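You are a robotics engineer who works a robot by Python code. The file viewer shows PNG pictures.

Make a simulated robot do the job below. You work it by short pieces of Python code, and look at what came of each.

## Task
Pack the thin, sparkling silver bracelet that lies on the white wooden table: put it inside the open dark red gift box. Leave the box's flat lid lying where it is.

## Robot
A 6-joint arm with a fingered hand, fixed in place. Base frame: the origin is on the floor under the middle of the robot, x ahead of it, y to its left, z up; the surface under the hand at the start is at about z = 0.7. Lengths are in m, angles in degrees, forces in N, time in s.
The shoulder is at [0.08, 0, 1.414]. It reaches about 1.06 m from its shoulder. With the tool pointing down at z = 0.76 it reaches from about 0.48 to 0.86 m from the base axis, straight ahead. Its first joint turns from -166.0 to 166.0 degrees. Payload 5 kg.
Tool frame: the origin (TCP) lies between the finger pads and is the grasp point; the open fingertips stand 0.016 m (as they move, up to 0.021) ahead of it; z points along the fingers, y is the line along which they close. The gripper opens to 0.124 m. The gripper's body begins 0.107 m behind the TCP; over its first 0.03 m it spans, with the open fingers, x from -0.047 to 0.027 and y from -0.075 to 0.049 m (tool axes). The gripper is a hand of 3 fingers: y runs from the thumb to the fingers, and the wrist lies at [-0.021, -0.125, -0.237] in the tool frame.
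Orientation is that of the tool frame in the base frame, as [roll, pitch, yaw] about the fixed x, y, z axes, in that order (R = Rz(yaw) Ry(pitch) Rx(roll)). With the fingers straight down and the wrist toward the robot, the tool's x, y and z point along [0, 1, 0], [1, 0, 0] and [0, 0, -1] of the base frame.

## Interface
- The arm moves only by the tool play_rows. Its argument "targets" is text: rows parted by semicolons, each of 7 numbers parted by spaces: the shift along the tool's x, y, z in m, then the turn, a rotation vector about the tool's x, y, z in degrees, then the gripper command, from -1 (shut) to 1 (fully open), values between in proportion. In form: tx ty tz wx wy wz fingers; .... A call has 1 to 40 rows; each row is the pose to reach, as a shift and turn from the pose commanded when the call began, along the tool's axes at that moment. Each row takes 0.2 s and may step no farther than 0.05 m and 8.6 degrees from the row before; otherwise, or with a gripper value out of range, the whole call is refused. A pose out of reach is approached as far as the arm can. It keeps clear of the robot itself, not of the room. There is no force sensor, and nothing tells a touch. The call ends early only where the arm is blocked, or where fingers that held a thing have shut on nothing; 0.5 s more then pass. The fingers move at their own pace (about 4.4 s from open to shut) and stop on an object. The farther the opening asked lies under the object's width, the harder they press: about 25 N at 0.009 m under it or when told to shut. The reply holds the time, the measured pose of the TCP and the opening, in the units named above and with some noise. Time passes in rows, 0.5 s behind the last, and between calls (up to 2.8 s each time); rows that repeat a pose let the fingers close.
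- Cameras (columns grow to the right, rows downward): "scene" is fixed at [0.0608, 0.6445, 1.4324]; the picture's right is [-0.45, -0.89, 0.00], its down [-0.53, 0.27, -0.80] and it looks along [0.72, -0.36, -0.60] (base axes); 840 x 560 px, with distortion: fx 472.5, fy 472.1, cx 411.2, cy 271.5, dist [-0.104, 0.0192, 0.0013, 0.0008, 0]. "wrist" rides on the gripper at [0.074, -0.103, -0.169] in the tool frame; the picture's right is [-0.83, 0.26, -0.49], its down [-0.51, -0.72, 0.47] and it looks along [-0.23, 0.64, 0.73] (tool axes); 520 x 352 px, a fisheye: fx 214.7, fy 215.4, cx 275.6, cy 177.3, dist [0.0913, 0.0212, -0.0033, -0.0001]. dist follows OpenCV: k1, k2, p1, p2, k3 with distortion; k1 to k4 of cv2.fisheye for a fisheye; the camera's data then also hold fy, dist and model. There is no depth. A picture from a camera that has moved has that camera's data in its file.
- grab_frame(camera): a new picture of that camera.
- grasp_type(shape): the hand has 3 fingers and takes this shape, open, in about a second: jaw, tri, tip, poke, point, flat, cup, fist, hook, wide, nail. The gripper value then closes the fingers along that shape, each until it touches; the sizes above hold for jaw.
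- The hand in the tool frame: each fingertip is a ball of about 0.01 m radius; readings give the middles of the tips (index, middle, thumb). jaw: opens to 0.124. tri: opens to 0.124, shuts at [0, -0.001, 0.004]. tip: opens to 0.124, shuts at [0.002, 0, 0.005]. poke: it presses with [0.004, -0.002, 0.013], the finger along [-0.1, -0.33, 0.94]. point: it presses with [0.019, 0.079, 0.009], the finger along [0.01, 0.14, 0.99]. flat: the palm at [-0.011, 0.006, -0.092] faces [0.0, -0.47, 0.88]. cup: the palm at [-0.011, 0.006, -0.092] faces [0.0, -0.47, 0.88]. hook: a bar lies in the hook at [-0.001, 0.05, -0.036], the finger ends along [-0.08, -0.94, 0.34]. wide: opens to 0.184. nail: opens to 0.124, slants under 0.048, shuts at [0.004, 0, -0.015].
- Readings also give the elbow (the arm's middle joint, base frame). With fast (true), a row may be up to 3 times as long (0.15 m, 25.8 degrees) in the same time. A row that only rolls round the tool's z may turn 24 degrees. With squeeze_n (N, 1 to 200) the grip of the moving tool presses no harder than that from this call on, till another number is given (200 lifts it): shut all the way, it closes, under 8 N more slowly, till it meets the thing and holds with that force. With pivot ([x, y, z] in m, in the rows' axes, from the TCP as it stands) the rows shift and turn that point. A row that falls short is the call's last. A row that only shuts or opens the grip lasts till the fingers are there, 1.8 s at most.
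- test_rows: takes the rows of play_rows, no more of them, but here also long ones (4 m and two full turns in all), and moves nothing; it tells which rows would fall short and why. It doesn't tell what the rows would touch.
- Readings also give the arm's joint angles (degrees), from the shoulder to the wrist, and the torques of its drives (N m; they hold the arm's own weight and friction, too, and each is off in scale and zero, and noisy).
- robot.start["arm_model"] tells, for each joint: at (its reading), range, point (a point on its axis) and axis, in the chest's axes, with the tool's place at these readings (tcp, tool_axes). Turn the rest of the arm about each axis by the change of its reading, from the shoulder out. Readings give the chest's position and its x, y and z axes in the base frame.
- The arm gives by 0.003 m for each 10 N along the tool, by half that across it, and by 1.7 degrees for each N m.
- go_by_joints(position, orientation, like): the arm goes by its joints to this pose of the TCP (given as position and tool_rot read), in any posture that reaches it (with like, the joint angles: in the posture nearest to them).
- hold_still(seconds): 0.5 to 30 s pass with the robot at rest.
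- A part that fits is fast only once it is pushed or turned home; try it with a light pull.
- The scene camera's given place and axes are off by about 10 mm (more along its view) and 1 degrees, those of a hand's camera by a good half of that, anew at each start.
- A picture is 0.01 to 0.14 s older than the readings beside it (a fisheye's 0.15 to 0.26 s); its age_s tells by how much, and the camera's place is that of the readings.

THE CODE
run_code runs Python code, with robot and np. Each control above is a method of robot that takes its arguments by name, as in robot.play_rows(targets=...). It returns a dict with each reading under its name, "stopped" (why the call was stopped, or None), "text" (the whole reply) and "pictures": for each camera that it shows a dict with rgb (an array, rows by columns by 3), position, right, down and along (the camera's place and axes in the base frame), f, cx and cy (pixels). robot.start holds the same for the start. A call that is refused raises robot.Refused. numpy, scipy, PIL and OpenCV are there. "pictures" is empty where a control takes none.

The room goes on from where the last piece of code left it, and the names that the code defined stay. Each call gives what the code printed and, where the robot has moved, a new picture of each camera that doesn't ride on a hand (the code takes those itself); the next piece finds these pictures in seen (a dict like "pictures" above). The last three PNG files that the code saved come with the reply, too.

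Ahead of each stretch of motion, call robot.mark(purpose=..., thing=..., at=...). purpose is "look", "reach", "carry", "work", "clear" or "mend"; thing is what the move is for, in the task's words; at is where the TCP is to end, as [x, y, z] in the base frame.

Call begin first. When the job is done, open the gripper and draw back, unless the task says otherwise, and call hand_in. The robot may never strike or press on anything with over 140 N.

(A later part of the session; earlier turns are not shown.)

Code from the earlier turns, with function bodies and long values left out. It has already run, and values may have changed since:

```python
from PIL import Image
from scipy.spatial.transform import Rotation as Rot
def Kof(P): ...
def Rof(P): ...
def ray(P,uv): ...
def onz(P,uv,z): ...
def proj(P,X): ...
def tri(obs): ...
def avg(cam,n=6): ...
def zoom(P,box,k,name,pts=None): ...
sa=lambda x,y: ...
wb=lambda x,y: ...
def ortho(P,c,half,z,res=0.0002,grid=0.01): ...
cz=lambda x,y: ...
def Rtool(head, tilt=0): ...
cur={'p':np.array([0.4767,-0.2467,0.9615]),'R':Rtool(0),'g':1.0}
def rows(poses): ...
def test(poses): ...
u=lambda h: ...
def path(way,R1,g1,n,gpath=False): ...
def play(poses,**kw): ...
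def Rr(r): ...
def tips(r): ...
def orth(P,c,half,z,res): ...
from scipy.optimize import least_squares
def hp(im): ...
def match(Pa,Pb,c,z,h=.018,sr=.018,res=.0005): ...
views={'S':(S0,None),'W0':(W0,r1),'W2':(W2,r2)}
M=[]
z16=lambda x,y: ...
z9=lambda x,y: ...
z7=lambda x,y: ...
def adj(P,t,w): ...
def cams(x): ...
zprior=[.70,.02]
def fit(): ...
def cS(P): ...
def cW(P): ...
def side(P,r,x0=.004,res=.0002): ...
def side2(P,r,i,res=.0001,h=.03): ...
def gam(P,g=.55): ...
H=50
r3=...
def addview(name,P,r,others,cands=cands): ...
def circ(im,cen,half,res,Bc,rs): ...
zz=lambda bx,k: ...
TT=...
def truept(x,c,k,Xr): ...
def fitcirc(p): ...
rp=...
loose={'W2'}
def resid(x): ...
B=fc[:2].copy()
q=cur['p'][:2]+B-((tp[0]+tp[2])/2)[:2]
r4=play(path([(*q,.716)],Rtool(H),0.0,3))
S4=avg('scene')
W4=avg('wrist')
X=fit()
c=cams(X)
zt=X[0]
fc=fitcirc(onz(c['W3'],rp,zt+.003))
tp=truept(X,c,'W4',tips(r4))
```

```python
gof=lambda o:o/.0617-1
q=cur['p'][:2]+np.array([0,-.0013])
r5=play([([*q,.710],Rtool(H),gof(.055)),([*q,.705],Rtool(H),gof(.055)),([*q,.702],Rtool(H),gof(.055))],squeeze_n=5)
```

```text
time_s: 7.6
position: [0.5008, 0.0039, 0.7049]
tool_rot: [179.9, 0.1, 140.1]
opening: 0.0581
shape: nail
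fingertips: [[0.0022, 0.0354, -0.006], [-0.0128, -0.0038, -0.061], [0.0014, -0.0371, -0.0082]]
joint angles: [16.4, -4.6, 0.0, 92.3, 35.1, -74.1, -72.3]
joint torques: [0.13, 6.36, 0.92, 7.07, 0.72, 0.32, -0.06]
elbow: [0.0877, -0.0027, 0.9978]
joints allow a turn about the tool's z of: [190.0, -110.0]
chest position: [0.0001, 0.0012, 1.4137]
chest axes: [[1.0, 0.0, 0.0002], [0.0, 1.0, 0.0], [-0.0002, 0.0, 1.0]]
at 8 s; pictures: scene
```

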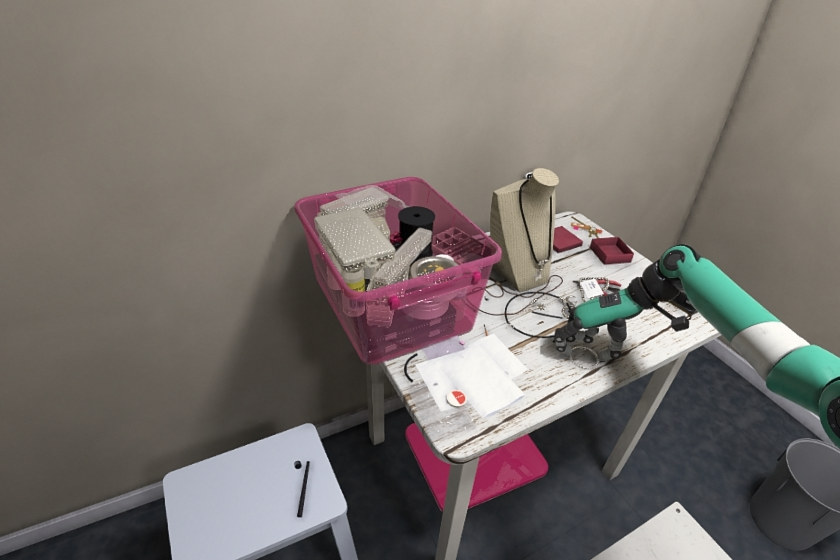

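```python
S5=avg('scene');W5=avg('wrist')
addview('W5',W5,r5,['S','W4'])
X=fit();c=cams(X);zt=X[0]
fc=fitcirc(onz(c['W3'],rp,zt+.003));tp=truept(X,c,'W5',tips(r5));print(fc,'tips',tp.round(4).tolist(),'mid',(tp[0]+tp[2])/2,'cmd',cur['p'])
ring=lambda cen,z,r=.0294:np.array([[*(np.array(cen[:2])+r*u(a)),z] for a in range(0,360,30)])
zoom(gam(W5,.7),(235,160,325,295),10,'b.png',proj(c['W5'],np.vstack([tp,ring(fc,zt+.003)])))
zoom(gam(S5,.8),(540,315,635,385),14,'c.png',proj(c['S'],tp))
```

```text
W5 S 32
W5 W4 40
z 0.6997 0.0011 S [-0.011   0.003   0.0155] [-0.6   1.15 -1.37] W [0.0006 0.0042 0.0053] [-0.06  0.18 -0.32] cost 120.20586974153096 933
W0 S [8.0e-05 2.4e-04 0.0e+00]
W0 W2 [0.00013 0.00023 0.     ]
W2 S [0.00013 0.00024 0.     ]
W3 S [0.0001  0.00022 0.     ]
W3 W0 [0.00011 0.00034 0.     ]
W3 W2 [9.0e-05 1.6e-04 0.0e+00]
W4 S [8.0e-05 2.5e-04 0.0e+00]
W4 W0 [6.e-05 3.e-04 0.e+00]
W4 W3 [8.0e-05 2.8e-04 0.0e+00]
W5 S [7.0e-05 2.2e-04 0.0e+00]
W5 W4 [3.0e-05 1.5e-04 0.0e+00]
[0.49802444 0.0064583  0.02933742] tips [[0.5217, 0.033, 0.7109], [0.508, -0.0067, 0.7658], [0.4759, -0.0232, 0.7129]] mid [0.49884406 0.00492946 0.71191807] cmd [0.49971067 0.00469059 0.702     ]
at 8 s; pictures: b.png, c.png
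```

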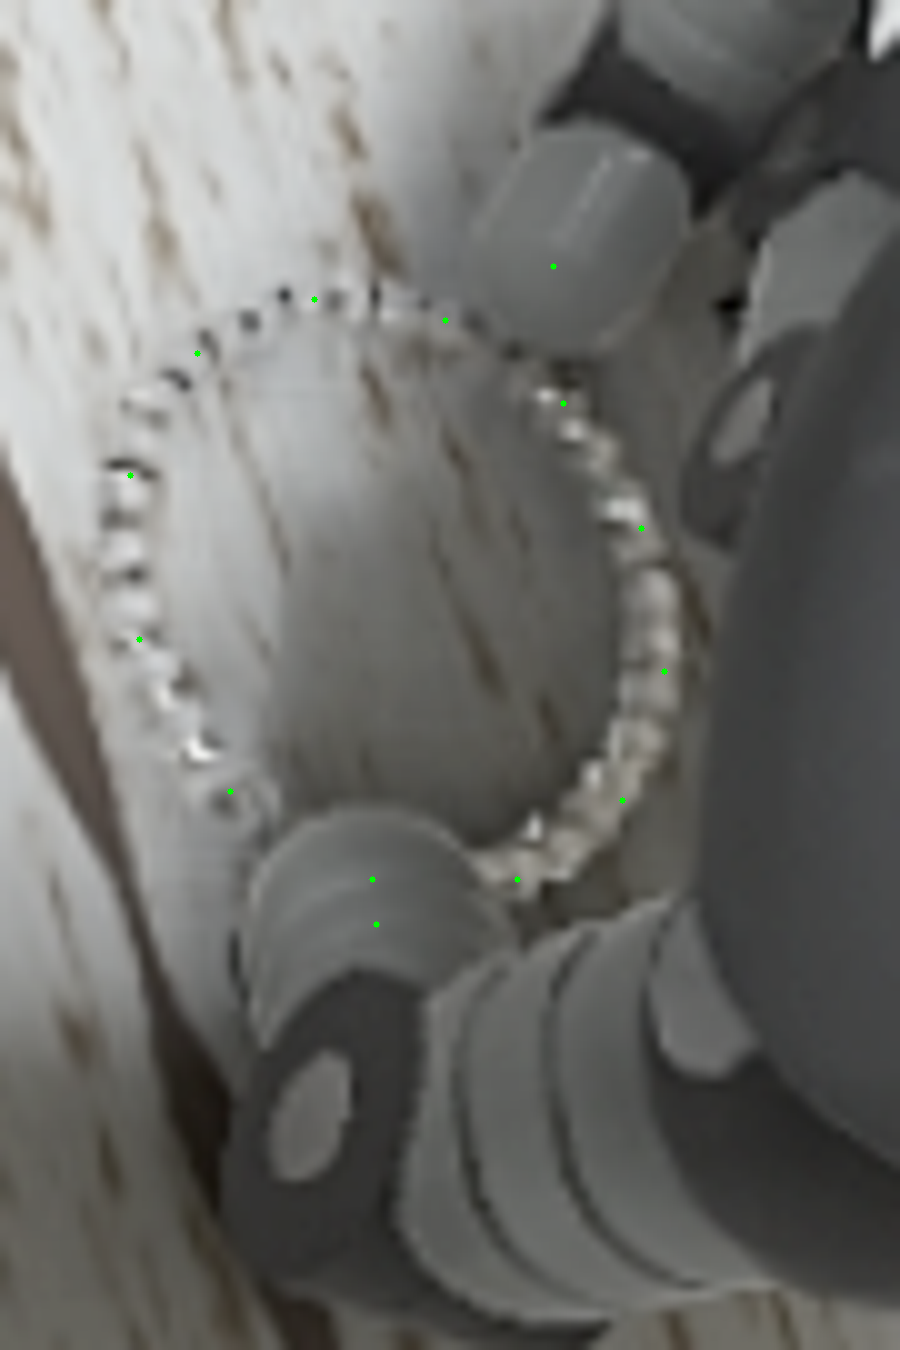

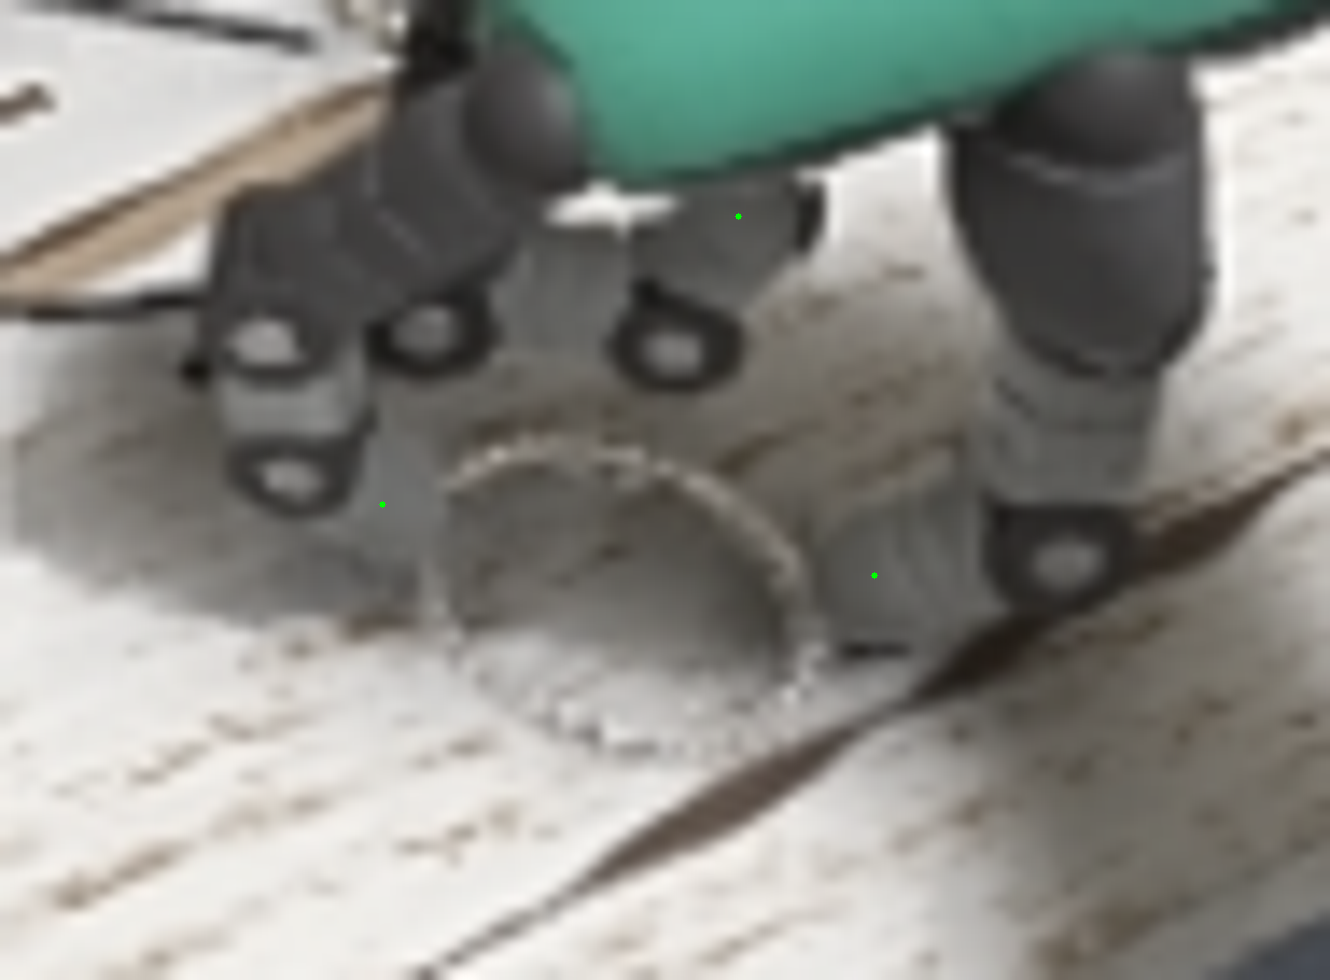

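```python
q=cur['p'][:2]+np.array([0,.0005])
r6=play([([*q,.699],Rtool(H),-1)],squeeze_n=5)
```

```text
time_s: 8.4
position: [0.5016, 0.0042, 0.7023]
tool_rot: [179.9, 0.2, 140.0]
opening: 0.0551
shape: nail
fingertips: [[0.0025, 0.0351, -0.0094], [-0.0123, -0.0031, -0.0688], [0.0009, -0.0357, -0.0094]]
joint angles: [16.3, -4.5, 0.0, 91.9, 35.1, -73.7, -72.4]
joint torques: [0.49, 5.93, 0.65, 5.84, 0.67, -0.11, -0.17]
elbow: [0.0877, -0.0027, 0.9978]
joints allow a turn about the tool's z of: [190.0, -110.0]
chest position: [0.0002, 0.0012, 1.4137]
chest axes: [[1.0, 0.0, 0.0002], [0.0, 1.0, 0.0], [-0.0002, 0.0, 1.0]]
at 8 s; pictures: scene
```

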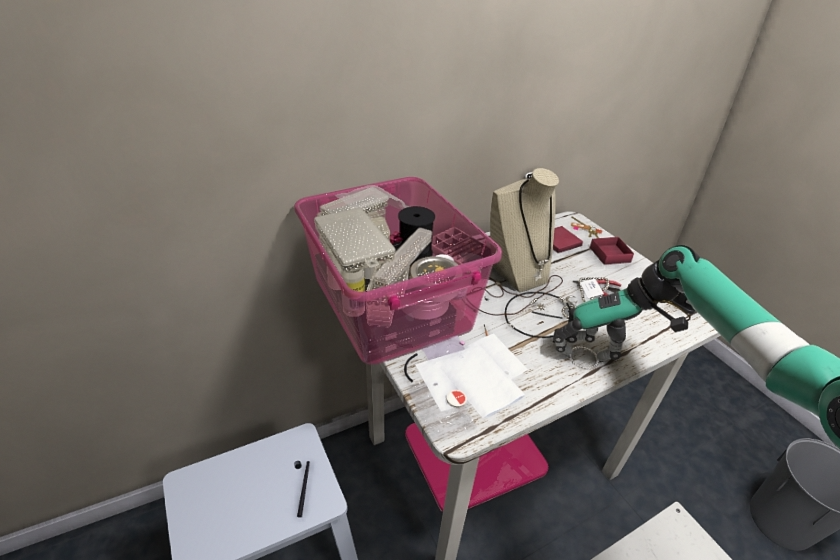

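```python
S6=avg('scene');W6=avg('wrist')
zoom(gam(W6,.7),(235,160,325,295),10,'b.png')
zoom(gam(S6,.8),(540,315,635,385),14,'c.png')
```

```text
at 8 s; pictures: b.png, c.png
```

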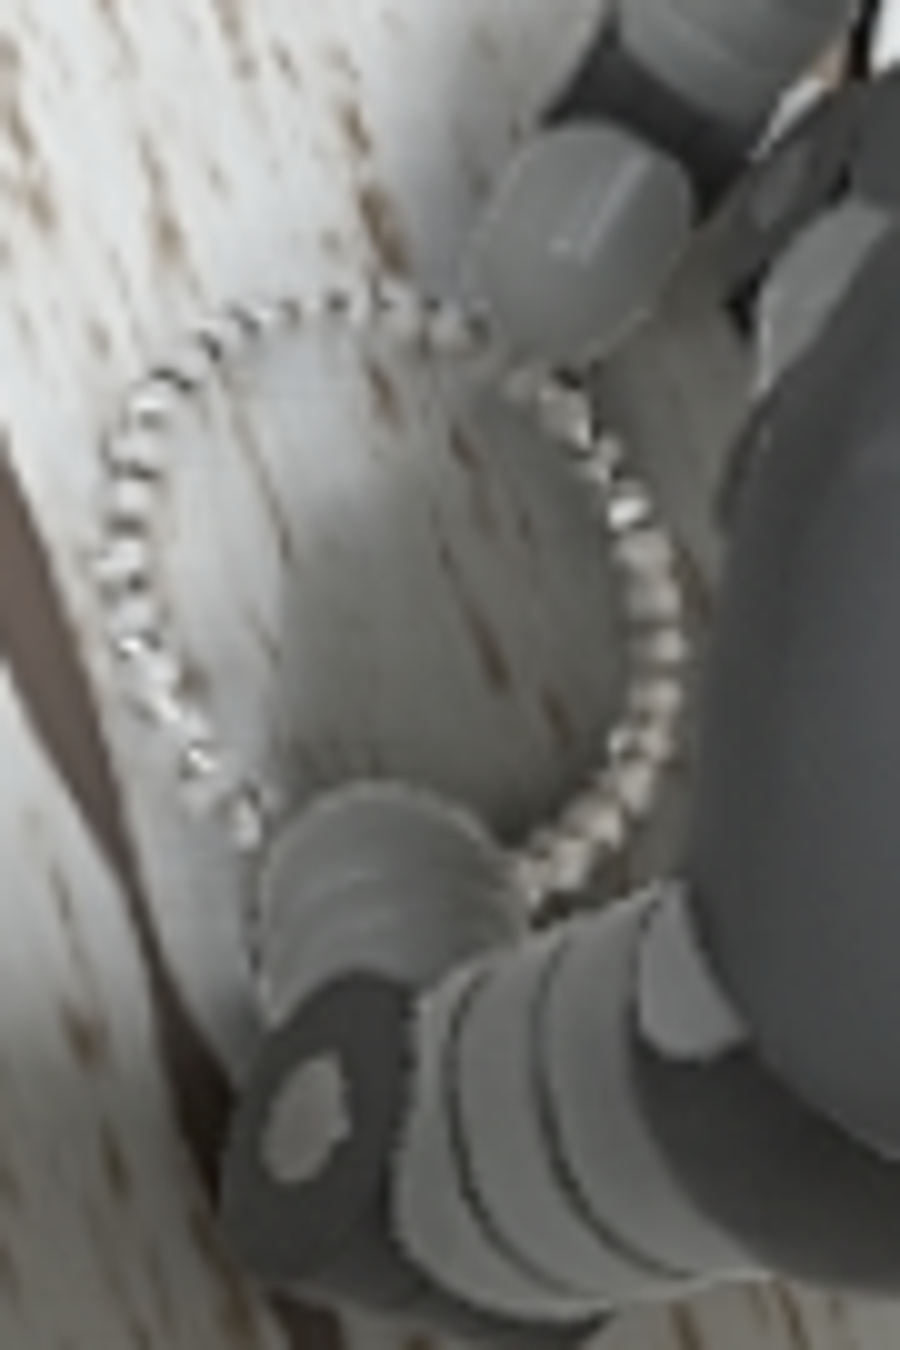

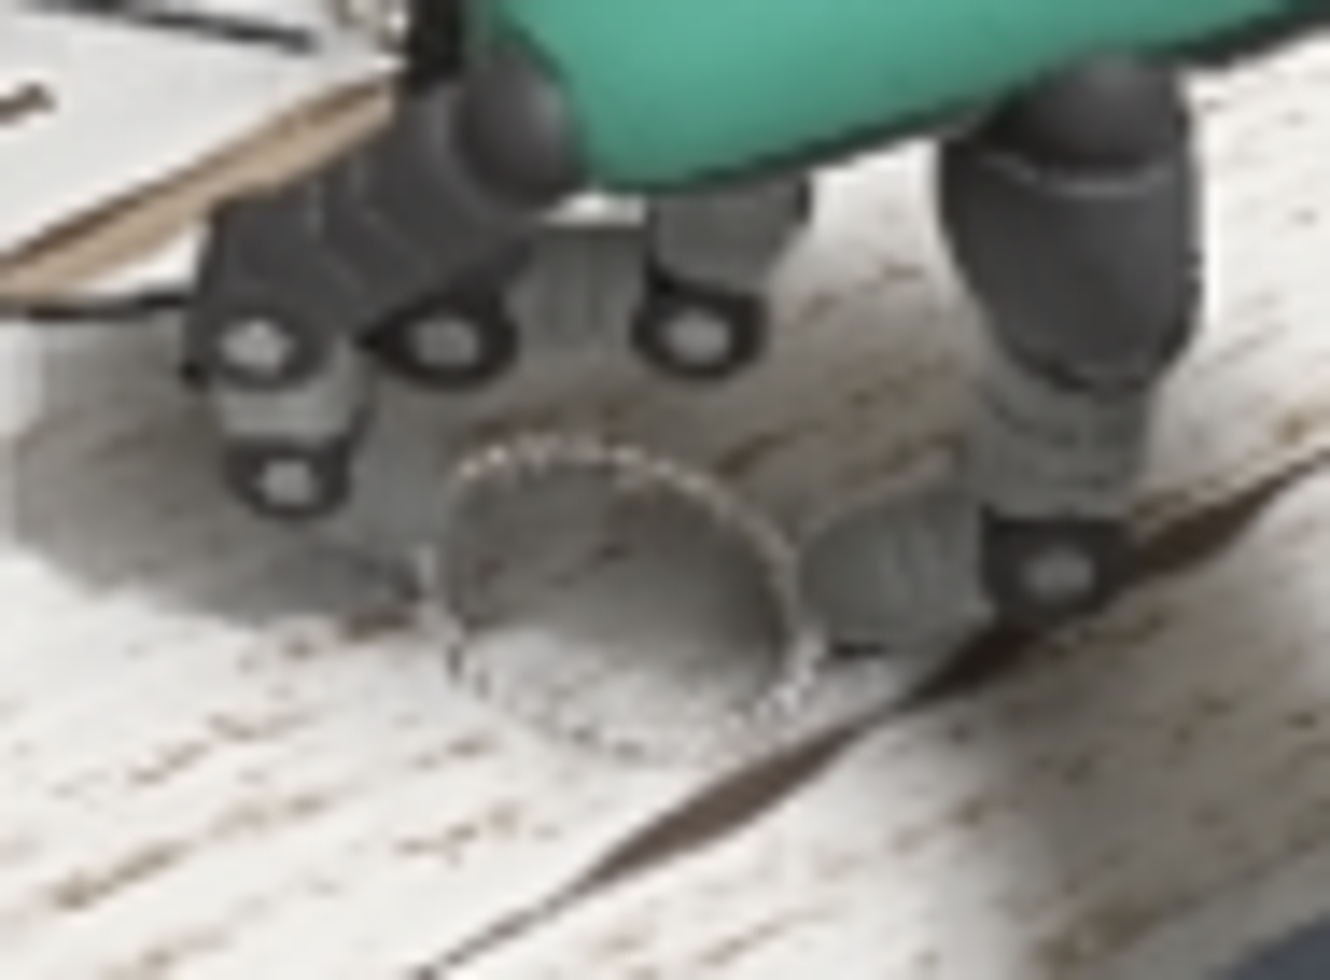

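```python
q=cur['p'][:2].copy()
robot.mark(purpose='carry',thing='silver bracelet',at=[0.759,-0.335,0.722])
r7=play([([*q,z],Rtool(H),-1) for z in(.700,.703,.709,.717,.725,.733,.741)])
```

```text
time_s: 10.2
position: [0.4992, 0.004, 0.7408]
tool_rot: [179.8, 0.2, 140.1]
opening: 0.0541
shape: nail
fingertips: [[0.0025, 0.0351, -0.0094], [-0.0123, -0.0031, -0.0688], [0.0026, -0.036, -0.0108]]
joint angles: [16.3, -5.4, 0.0, 98.8, 34.1, -78.7, -68.9]
joint torques: [0.37, 8.16, 1.13, 9.86, 1.48, 0.28, 0.02]
elbow: [0.0814, -0.0013, 0.9983]
joints allow a turn about the tool's z of: [160.0, -70.0]
chest position: [0.0004, 0.0012, 1.4137]
chest axes: [[1.0, 0.0, 0.0], [0.0, 1.0, 0.0], [0.0, 0.0, 1.0]]
at 10 s; pictures: scene
```

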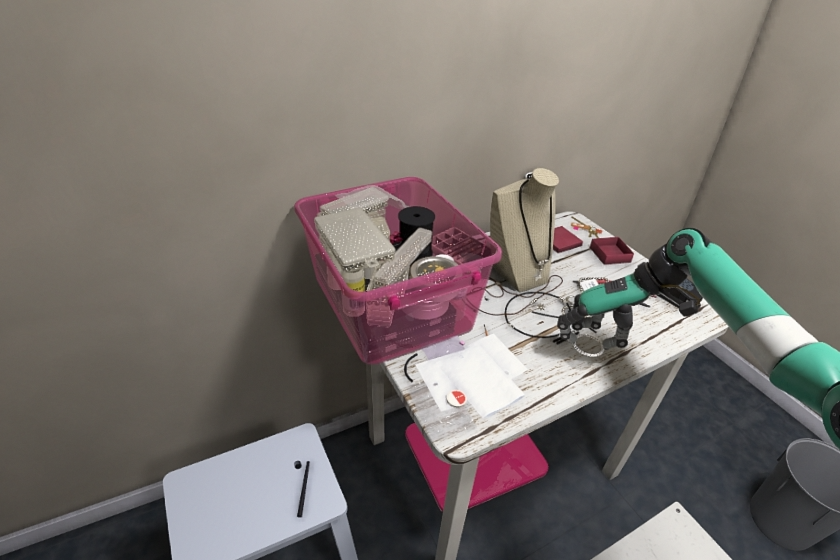

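```python
S7=avg('scene');W7=avg('wrist')
zoom(gam(W7,.7),(235,160,325,295),10,'b.png')
zoom(gam(S7,.8),(545,305,640,375),14,'c.png')
```

```text
at 10 s; pictures: b.png, c.png
```

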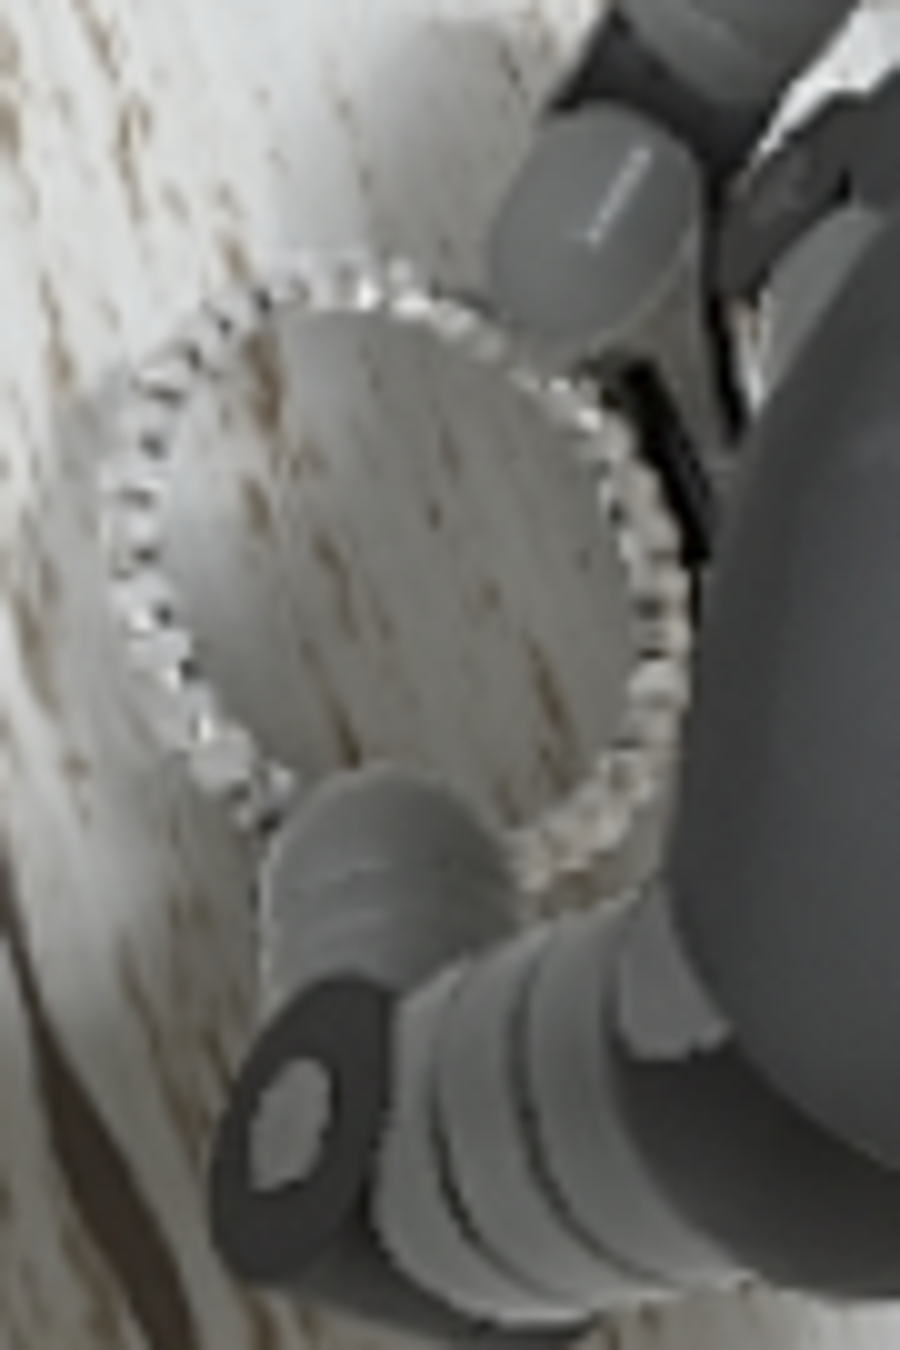

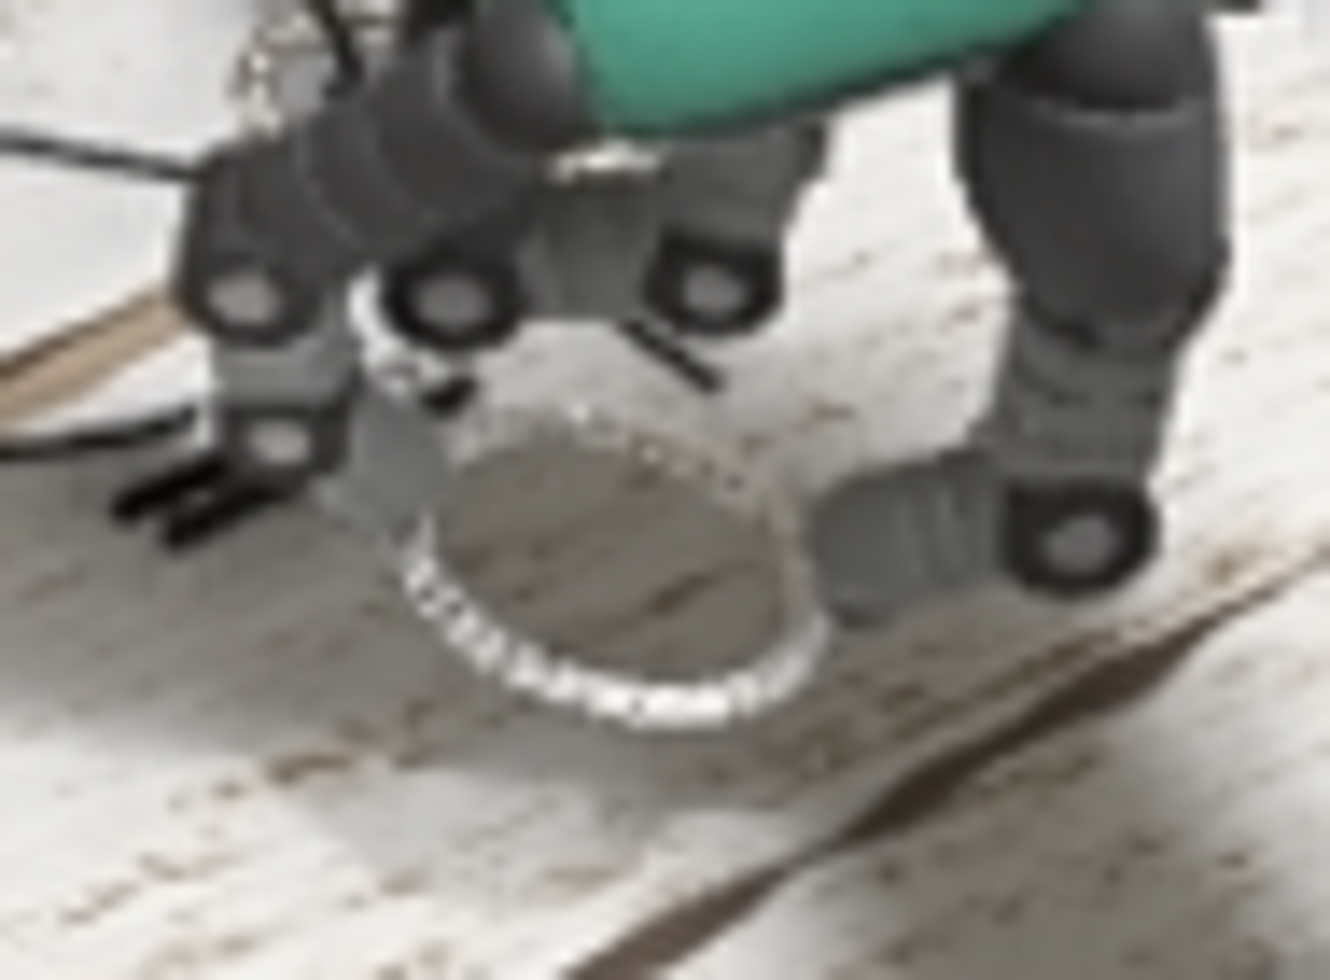

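```python
w1z=zz((255,145),15);w2z=zz((390,240),15)
# corners: (a,b,top) a=+1 far, b=+1 left
BO=[('S',(1,1,0),cz(237,440)),('S',(-1,1,0),cz(468,715)),('S',(-1,-1,0),cz(897,682)),('S',(1,1,1),cz(277,305)),('S',(-1,1,1),cz(510,575)),('S',(-1,-1,1),cz(943,538)),('S',(1,-1,1),cz(697,266)),
('W0',(-1,1,0),w1z(155,478)),('W0',(-1,-1,0),w1z(503,812)),('W0',(1,1,1),w1z(462,160)),('W0',(1,-1,1),w1z(783,478)),('W0',(-1,-1,1),w1z(592,742)),
('W2',(-1,1,0),w2z(185,362)),('W2',(-1,-1,0),w2z(412,836)),('W2',(-1,-1,1),w2z(596,803)),('W2',(-1,1,1),w2z(365,318))]
def bc(b,k): return np.array([*(b[:2]+k[0]*b[3]/2*u(b[2])+k[1]*b[4]/2*u(b[2]+90)),zt+k[2]*b[5]])
def fitbox():
    f=least_squares(lambda b:np.concatenate([proj(c[v],bc(b,k))[0]-uv for v,k,uv in BO]),[.76,-.334,-17,.083,.083,.03]);print('box',f.x.round(4),np.abs(f.fun).max().round(2),f.fun.std().round(2));return f.x
bx=fitbox();C=bx[:2]
w7=zz((235,160),10);s7=zz((545,305),14)
pw=[w7(*a) for a in[(368,293),(410,305),(455,322),(560,390),(590,415),(632,490),(655,550),(662,630),(655,685),(625,780),(570,840),(220,765),(172,675),(145,620),(135,525),(165,395),(225,325),(290,290)]]
psn=[s7(*a) for a in[(415,570),(465,630),(520,672),(600,697),(680,707),(750,697),(800,660),(578,415),(650,445),(500,425)]]
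def fitring(obs,r):
    R=Rr(r);p=np.array(r['position'])
    def f(a):
        cen=p+R@a[:3];n=R@Rot.from_rotvec([a[3],a[4],0]).as_matrix()[:,2];o=[]
        for P,uv in obs:
            d=ray(P,uv);Xp=P['position']+d*(((cen-P['position'])@n)/(d@n))[:,None];o.append(np.linalg.norm(Xp-cen,axis=1)-.0294)
        return np.concatenate(o)
    s=least_squares(f,np.zeros(5));print('ring in tool',s.x[:3].round(4),np.degrees(s.x[3:]).round(1),s.fun.std());return s.x
rg=fitring([(cW(W7),pw),(cS(S7),psn)],r7);rg1=fitring([(cW(W7),pw)],r7)
for h in(-52,-56,-60):
  for t in(0,3,6):
    print('place',h,t,test([([*(C-.002*u(h+90)),z],Rtool(h,t),-1) for z in(.76,.725,.72,.715,.71)]).split('\n')[0][:100])
```

```text
box [  0.7561  -0.3378 -16.3359   0.0827   0.0834   0.0295] 0.43 0.21
ring in tool [0.002  0.0014 0.002 ] [-1.4  0.7] 0.0008012587646692212
ring in tool [0.0013 0.0028 0.0031] [-0.4  0.1] 0.0004696082387228108
place -52 0 every row is in reach
place -52 3 every row is in reach
place -52 6 every row is in reach
place -56 0 would fall short: row 5 (row 5: the arm is stretched; short by 0.004 m and 0.0 degrees; no clear pos
place -56 3 every row is in reach
place -56 6 every row is in reach
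place -60 0 would fall short: row 5 (row 5: the arm is stretched; short by 0.007 m and 0.0 degrees; no clear pos
place -60 3 every row is in reach
place -60 6 every row is in reach
at 10 s; pictures: scene
```

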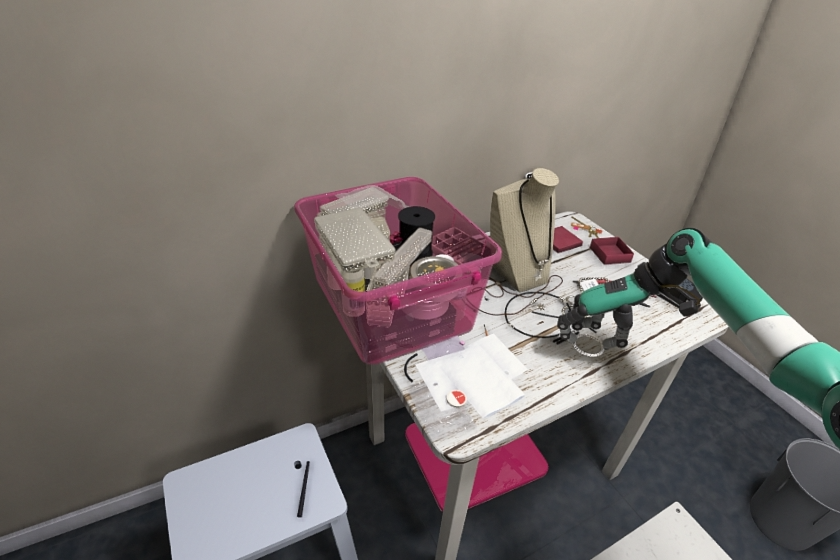

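```python
HP=-60;RP=Rtool(HP,2)
q=C-(RP@rg[:3])[:2]
robot.mark(purpose='carry',thing='silver bracelet',at=[float(q[0]),float(q[1]),0.72])
ps=path([(.545,-.085,.778),(.665,-.245,.788),(*q,.757)],RP,-1,20)
t=test(ps);print(t)
if t.startswith('every'): r8=play(ps)
```

```text
every row is in reach
fingertips at the last pose, as now bent (base frame): [[0.773, -0.367, 0.768], [0.74, -0.34, 0.826], [0.738, -0.305, 0.767]]
time_s: 14.7
position: [0.7532, -0.3387, 0.7577]
tool_rot: [177.9, 0.0, 30.0]
opening: 0.054
shape: nail
fingertips: [[0.0025, 0.0351, -0.0094], [-0.0123, -0.0031, -0.0688], [0.0026, -0.036, -0.0108]]
joint angles: [21.6, 36.8, 0.0, 41.2, -30.8, -49.9, 52.5]
joint torques: [0.82, 21.67, 0.47, 9.2, -0.78, 0.98, 0.09]
elbow: [0.3411, -0.1044, 1.1033]
joints allow a turn about the tool's z of: [20.0, -70.0]
chest position: [0.0003, 0.0012, 1.4137]
chest axes: [[1.0, 0.0, 0.0001], [0.0, 1.0, 0.0], [-0.0001, 0.0, 1.0]]
at 15 s; pictures: scene
```

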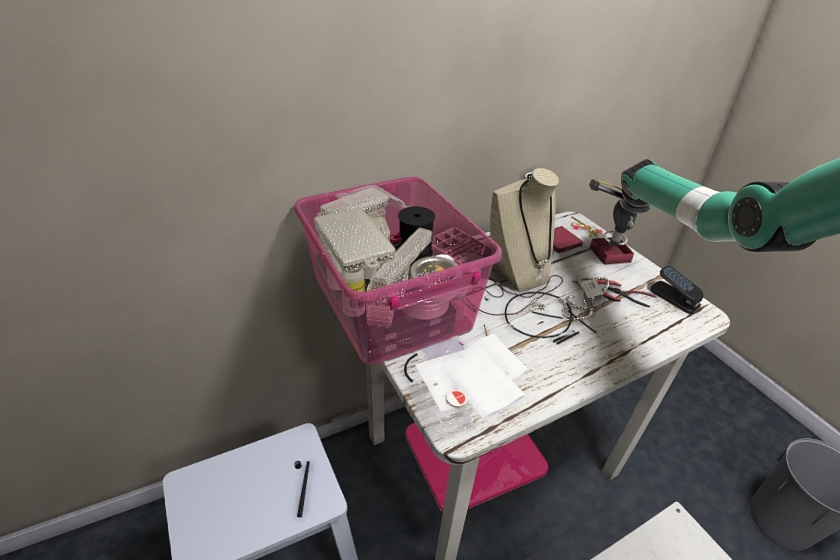

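```python
S8=avg('scene');W8=avg('wrist')
corn=lambda b:np.array([bc(b,(a,d,t)) for a in(1,-1) for d in(1,-1) for t in(0,1)])
zoom(W8,(0,0,520,352),3,'a.png')
zoom(gam(W8,.7),(215,150,335,300),9,'b.png',proj(cW(W8),corn(bx)))
zoom(gam(S8,.8),(560,190,670,290),11,'c.png',proj(cS(S8),tips(r8)))
```

```text
at 15 s; pictures: a.png, b.png, c.png
```

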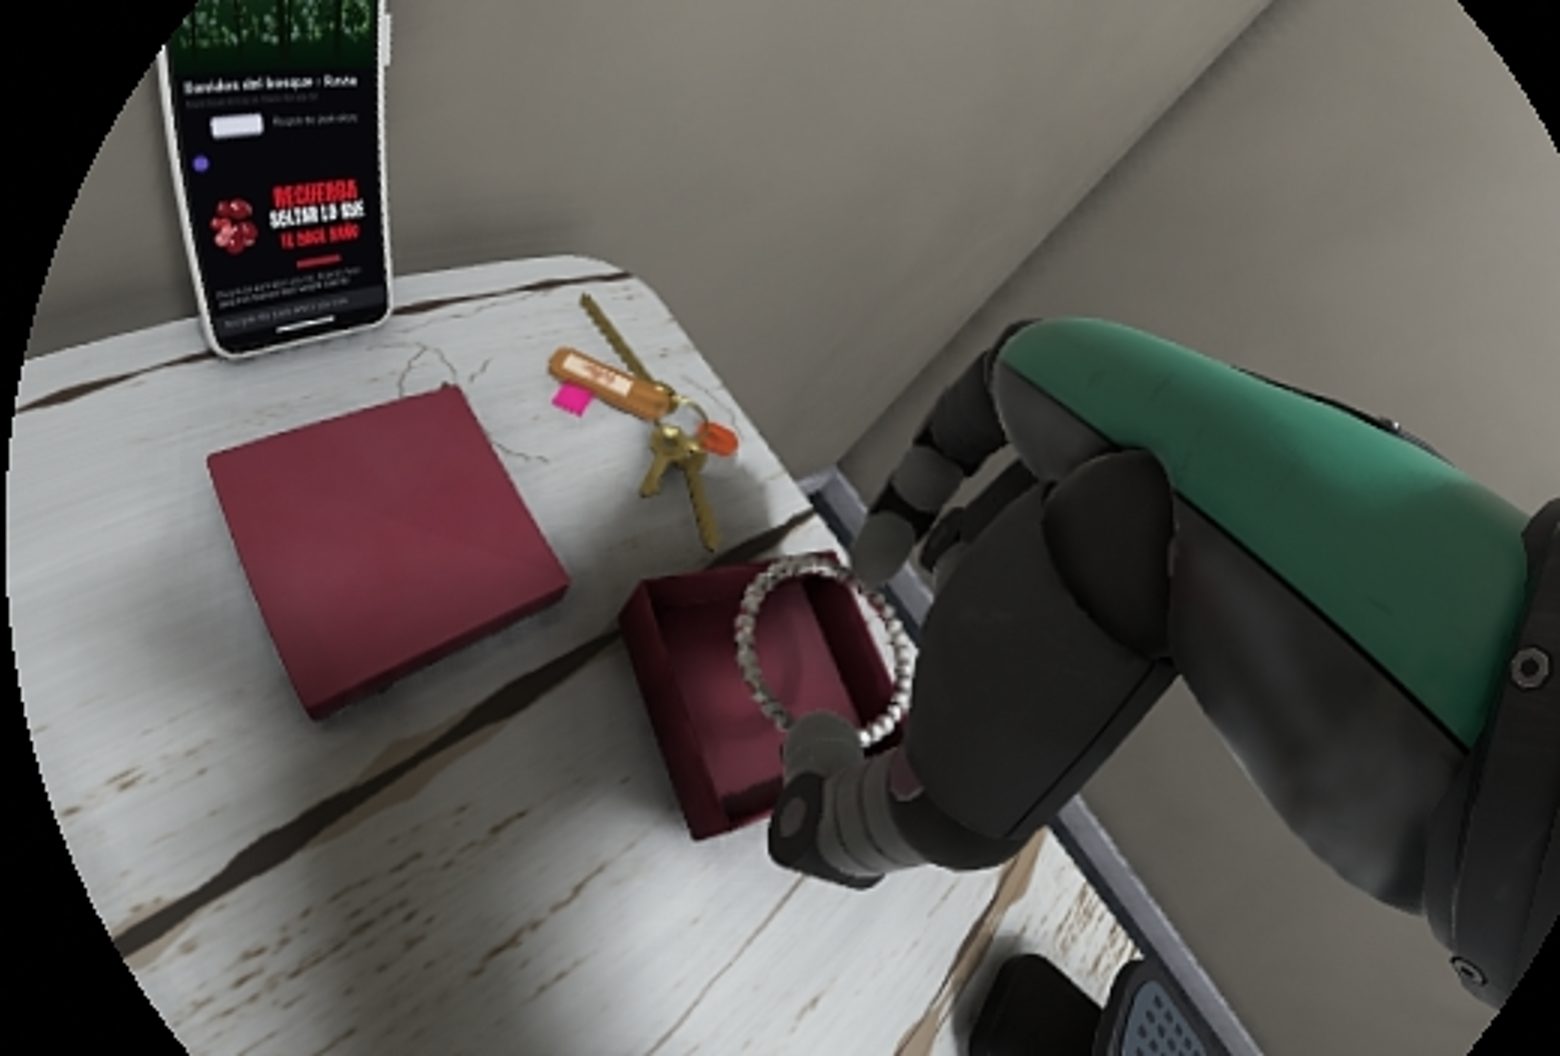

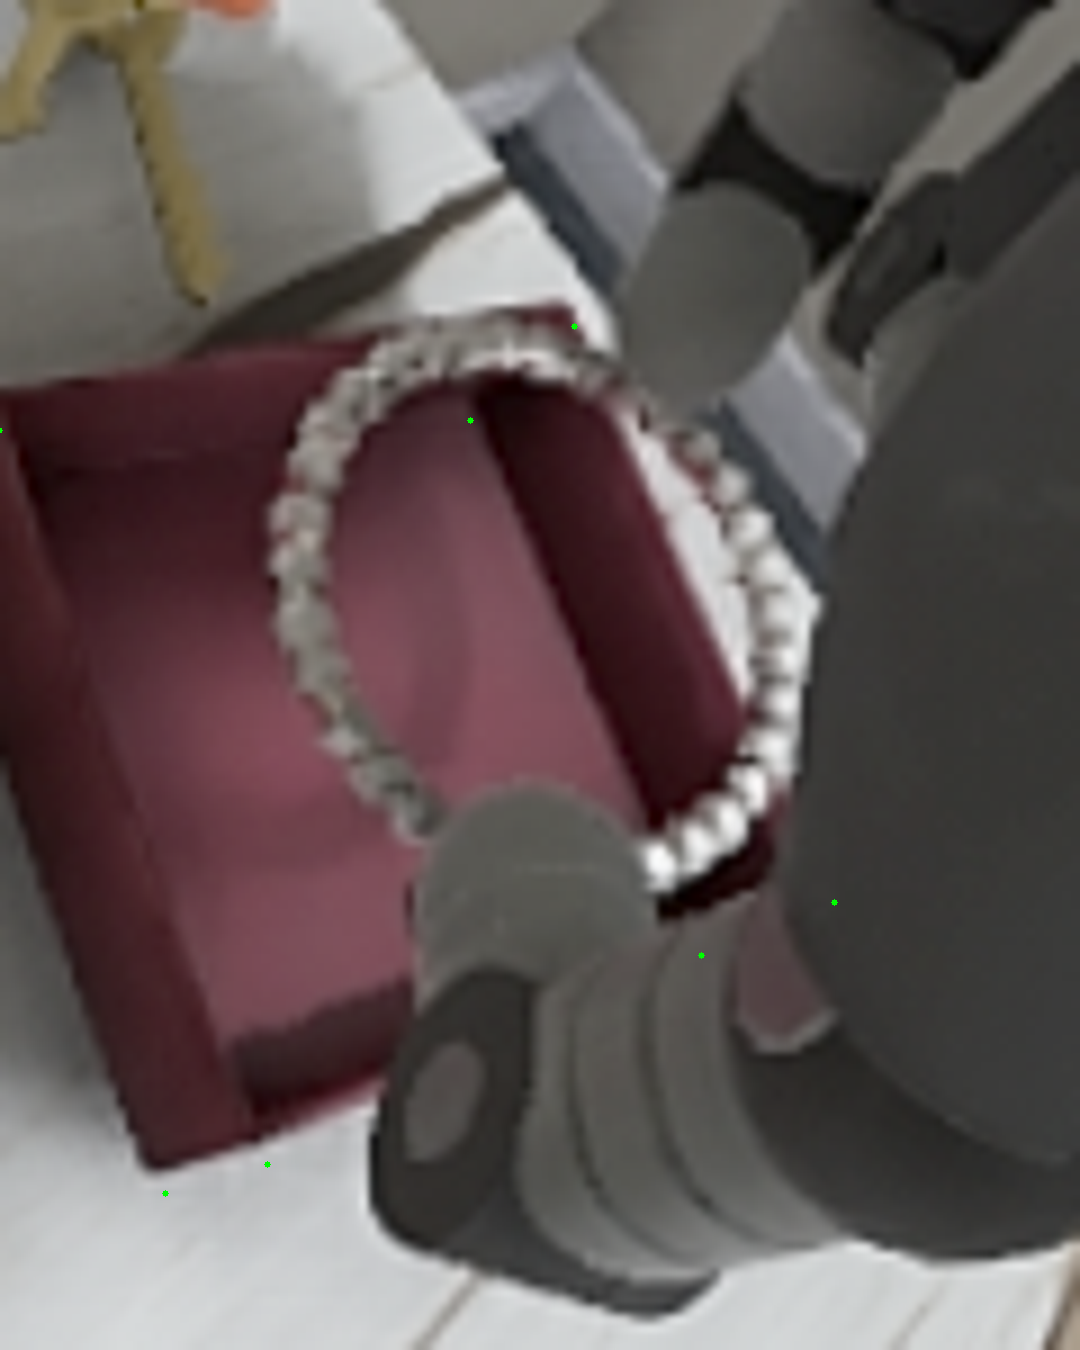

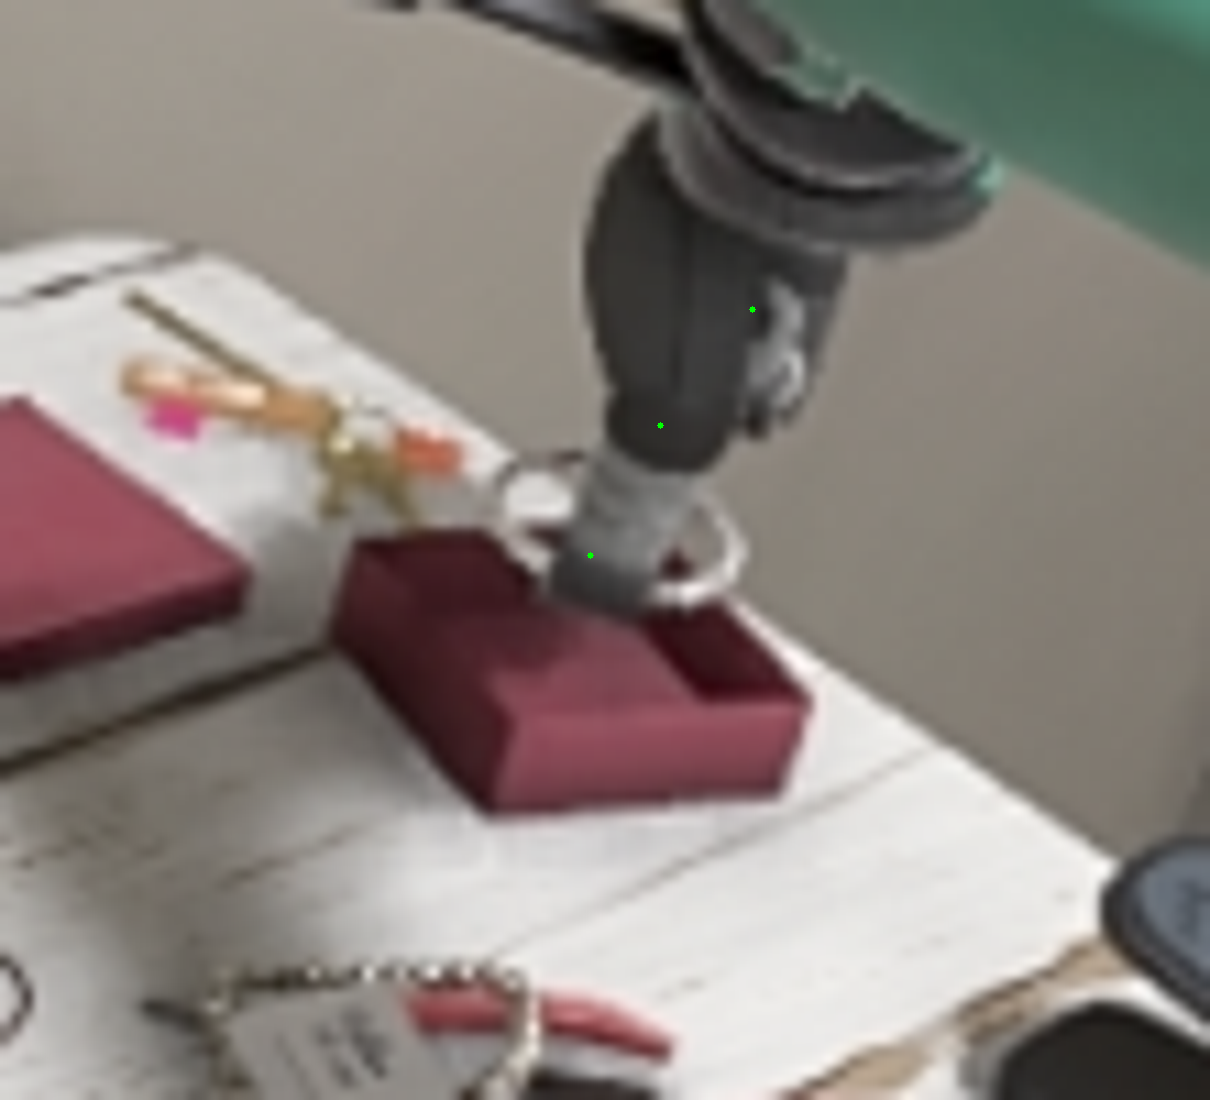

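```python
w8=zz((215,150),9);s8=zz((560,190),11)
BO8=[((1,-1,1),w8(567,301)),((-1,1,0),w8(150,1175)),((-1,1,1),w8(255,1140)),((1,1,1),wb(642,580)),((1,1,0),wb(617,618))]
P8=cW(W8)
def bc2(a,k): return bc(np.r_[a[:3],bx[3:]],k)+[0,0,a[3]]
f=least_squares(lambda a:np.r_[np.concatenate([proj(P8,bc2(a,k))[0]-uv for k,uv in BO8]),a[3]/.003],[*bx[:3],0]);print(f.x,f.fun.round(1));b8=f.x
pw=[w8(*a) for a in[(512,352),(445,352),(385,372),(335,420),(303,510),(300,580),(312,660),(345,738),(385,790),(695,448),(728,487),(750,525),(770,572),(778,650),(776,700),(768,748),(750,790),(725,826),(695,850),(657,866)]]
psn=[s8(*a) for a in[(498,500),(510,535),(535,560),(540,462),(575,458),(705,503),(730,530),(735,555),(715,585),(680,595)]]
rg=fitring([(P8,pw),(cS(S8),psn)],r8);rg1=fitring([(P8,pw)],r8)
for g in(rg,rg1):print('ring',np.array(r8['position'])+Rr(r8)@g[:3])
print('tips',tips(r8),cur['p'])
print('inner floor corner',[onz(P8,[w8(472,390),w8(42,480)],zt+b8[3]+h).round(4) for h in(0,.003,.006)],bc2(b8,(1,-1,0)),bc2(b8,(1,1,0)))
zoom(gam(W8,.6),(200,175,310,290),11,'b.png',proj(P8,[bc2(b8,(a,d,t)) for a in(1,-1) for d in(1,-1) for t in(0,1)]))
Image.fromarray(np.hstack([side(cS(S7),r7,.003),side(cS(S7),r7,.012)])).save('a.png')
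```

```text
[ 7.59238300e-01 -3.37226417e-01 -1.65702049e+01  2.60753714e-03] [ 0.2  0.   0.1 -0.5 -0.3 -0.2 -0.4  0.8  0.4 -0.1  0.9]
ring in tool [0.0031 0.0011 0.002 ] [-0.4  0.4] 0.0007240331714075888
ring in tool [ 0.0044 -0.0004  0.0001] [-0.7  0.7] 0.0003306020734759285
ring [ 0.75648234 -0.33811899  0.75575371]
ring [ 0.75678537 -0.33611439  0.75763336]
tips [[ 0.77273105 -0.36752877  0.76837988]
 [ 0.73973838 -0.3399838   0.8263402 ]
 [ 0.73726588 -0.30590129  0.76717357]] [ 0.75367205 -0.33752217  0.757     ]
inner floor corner [array([[ 0.7873, -0.391 ,  0.7024],
       [ 0.806 , -0.3249,  0.7024]]), array([[ 0.787 , -0.3885,  0.7054],
       [ 0.8054, -0.3233,  0.7054]]), array([[ 0.7866, -0.3859,  0.7084],
       [ 0.8048, -0.3216,  0.7084]])] [ 0.78698031 -0.38896641  0.70235627] [ 0.81075348 -0.30906915  0.70235627]
at 15 s; pictures: b.png, a.png
```

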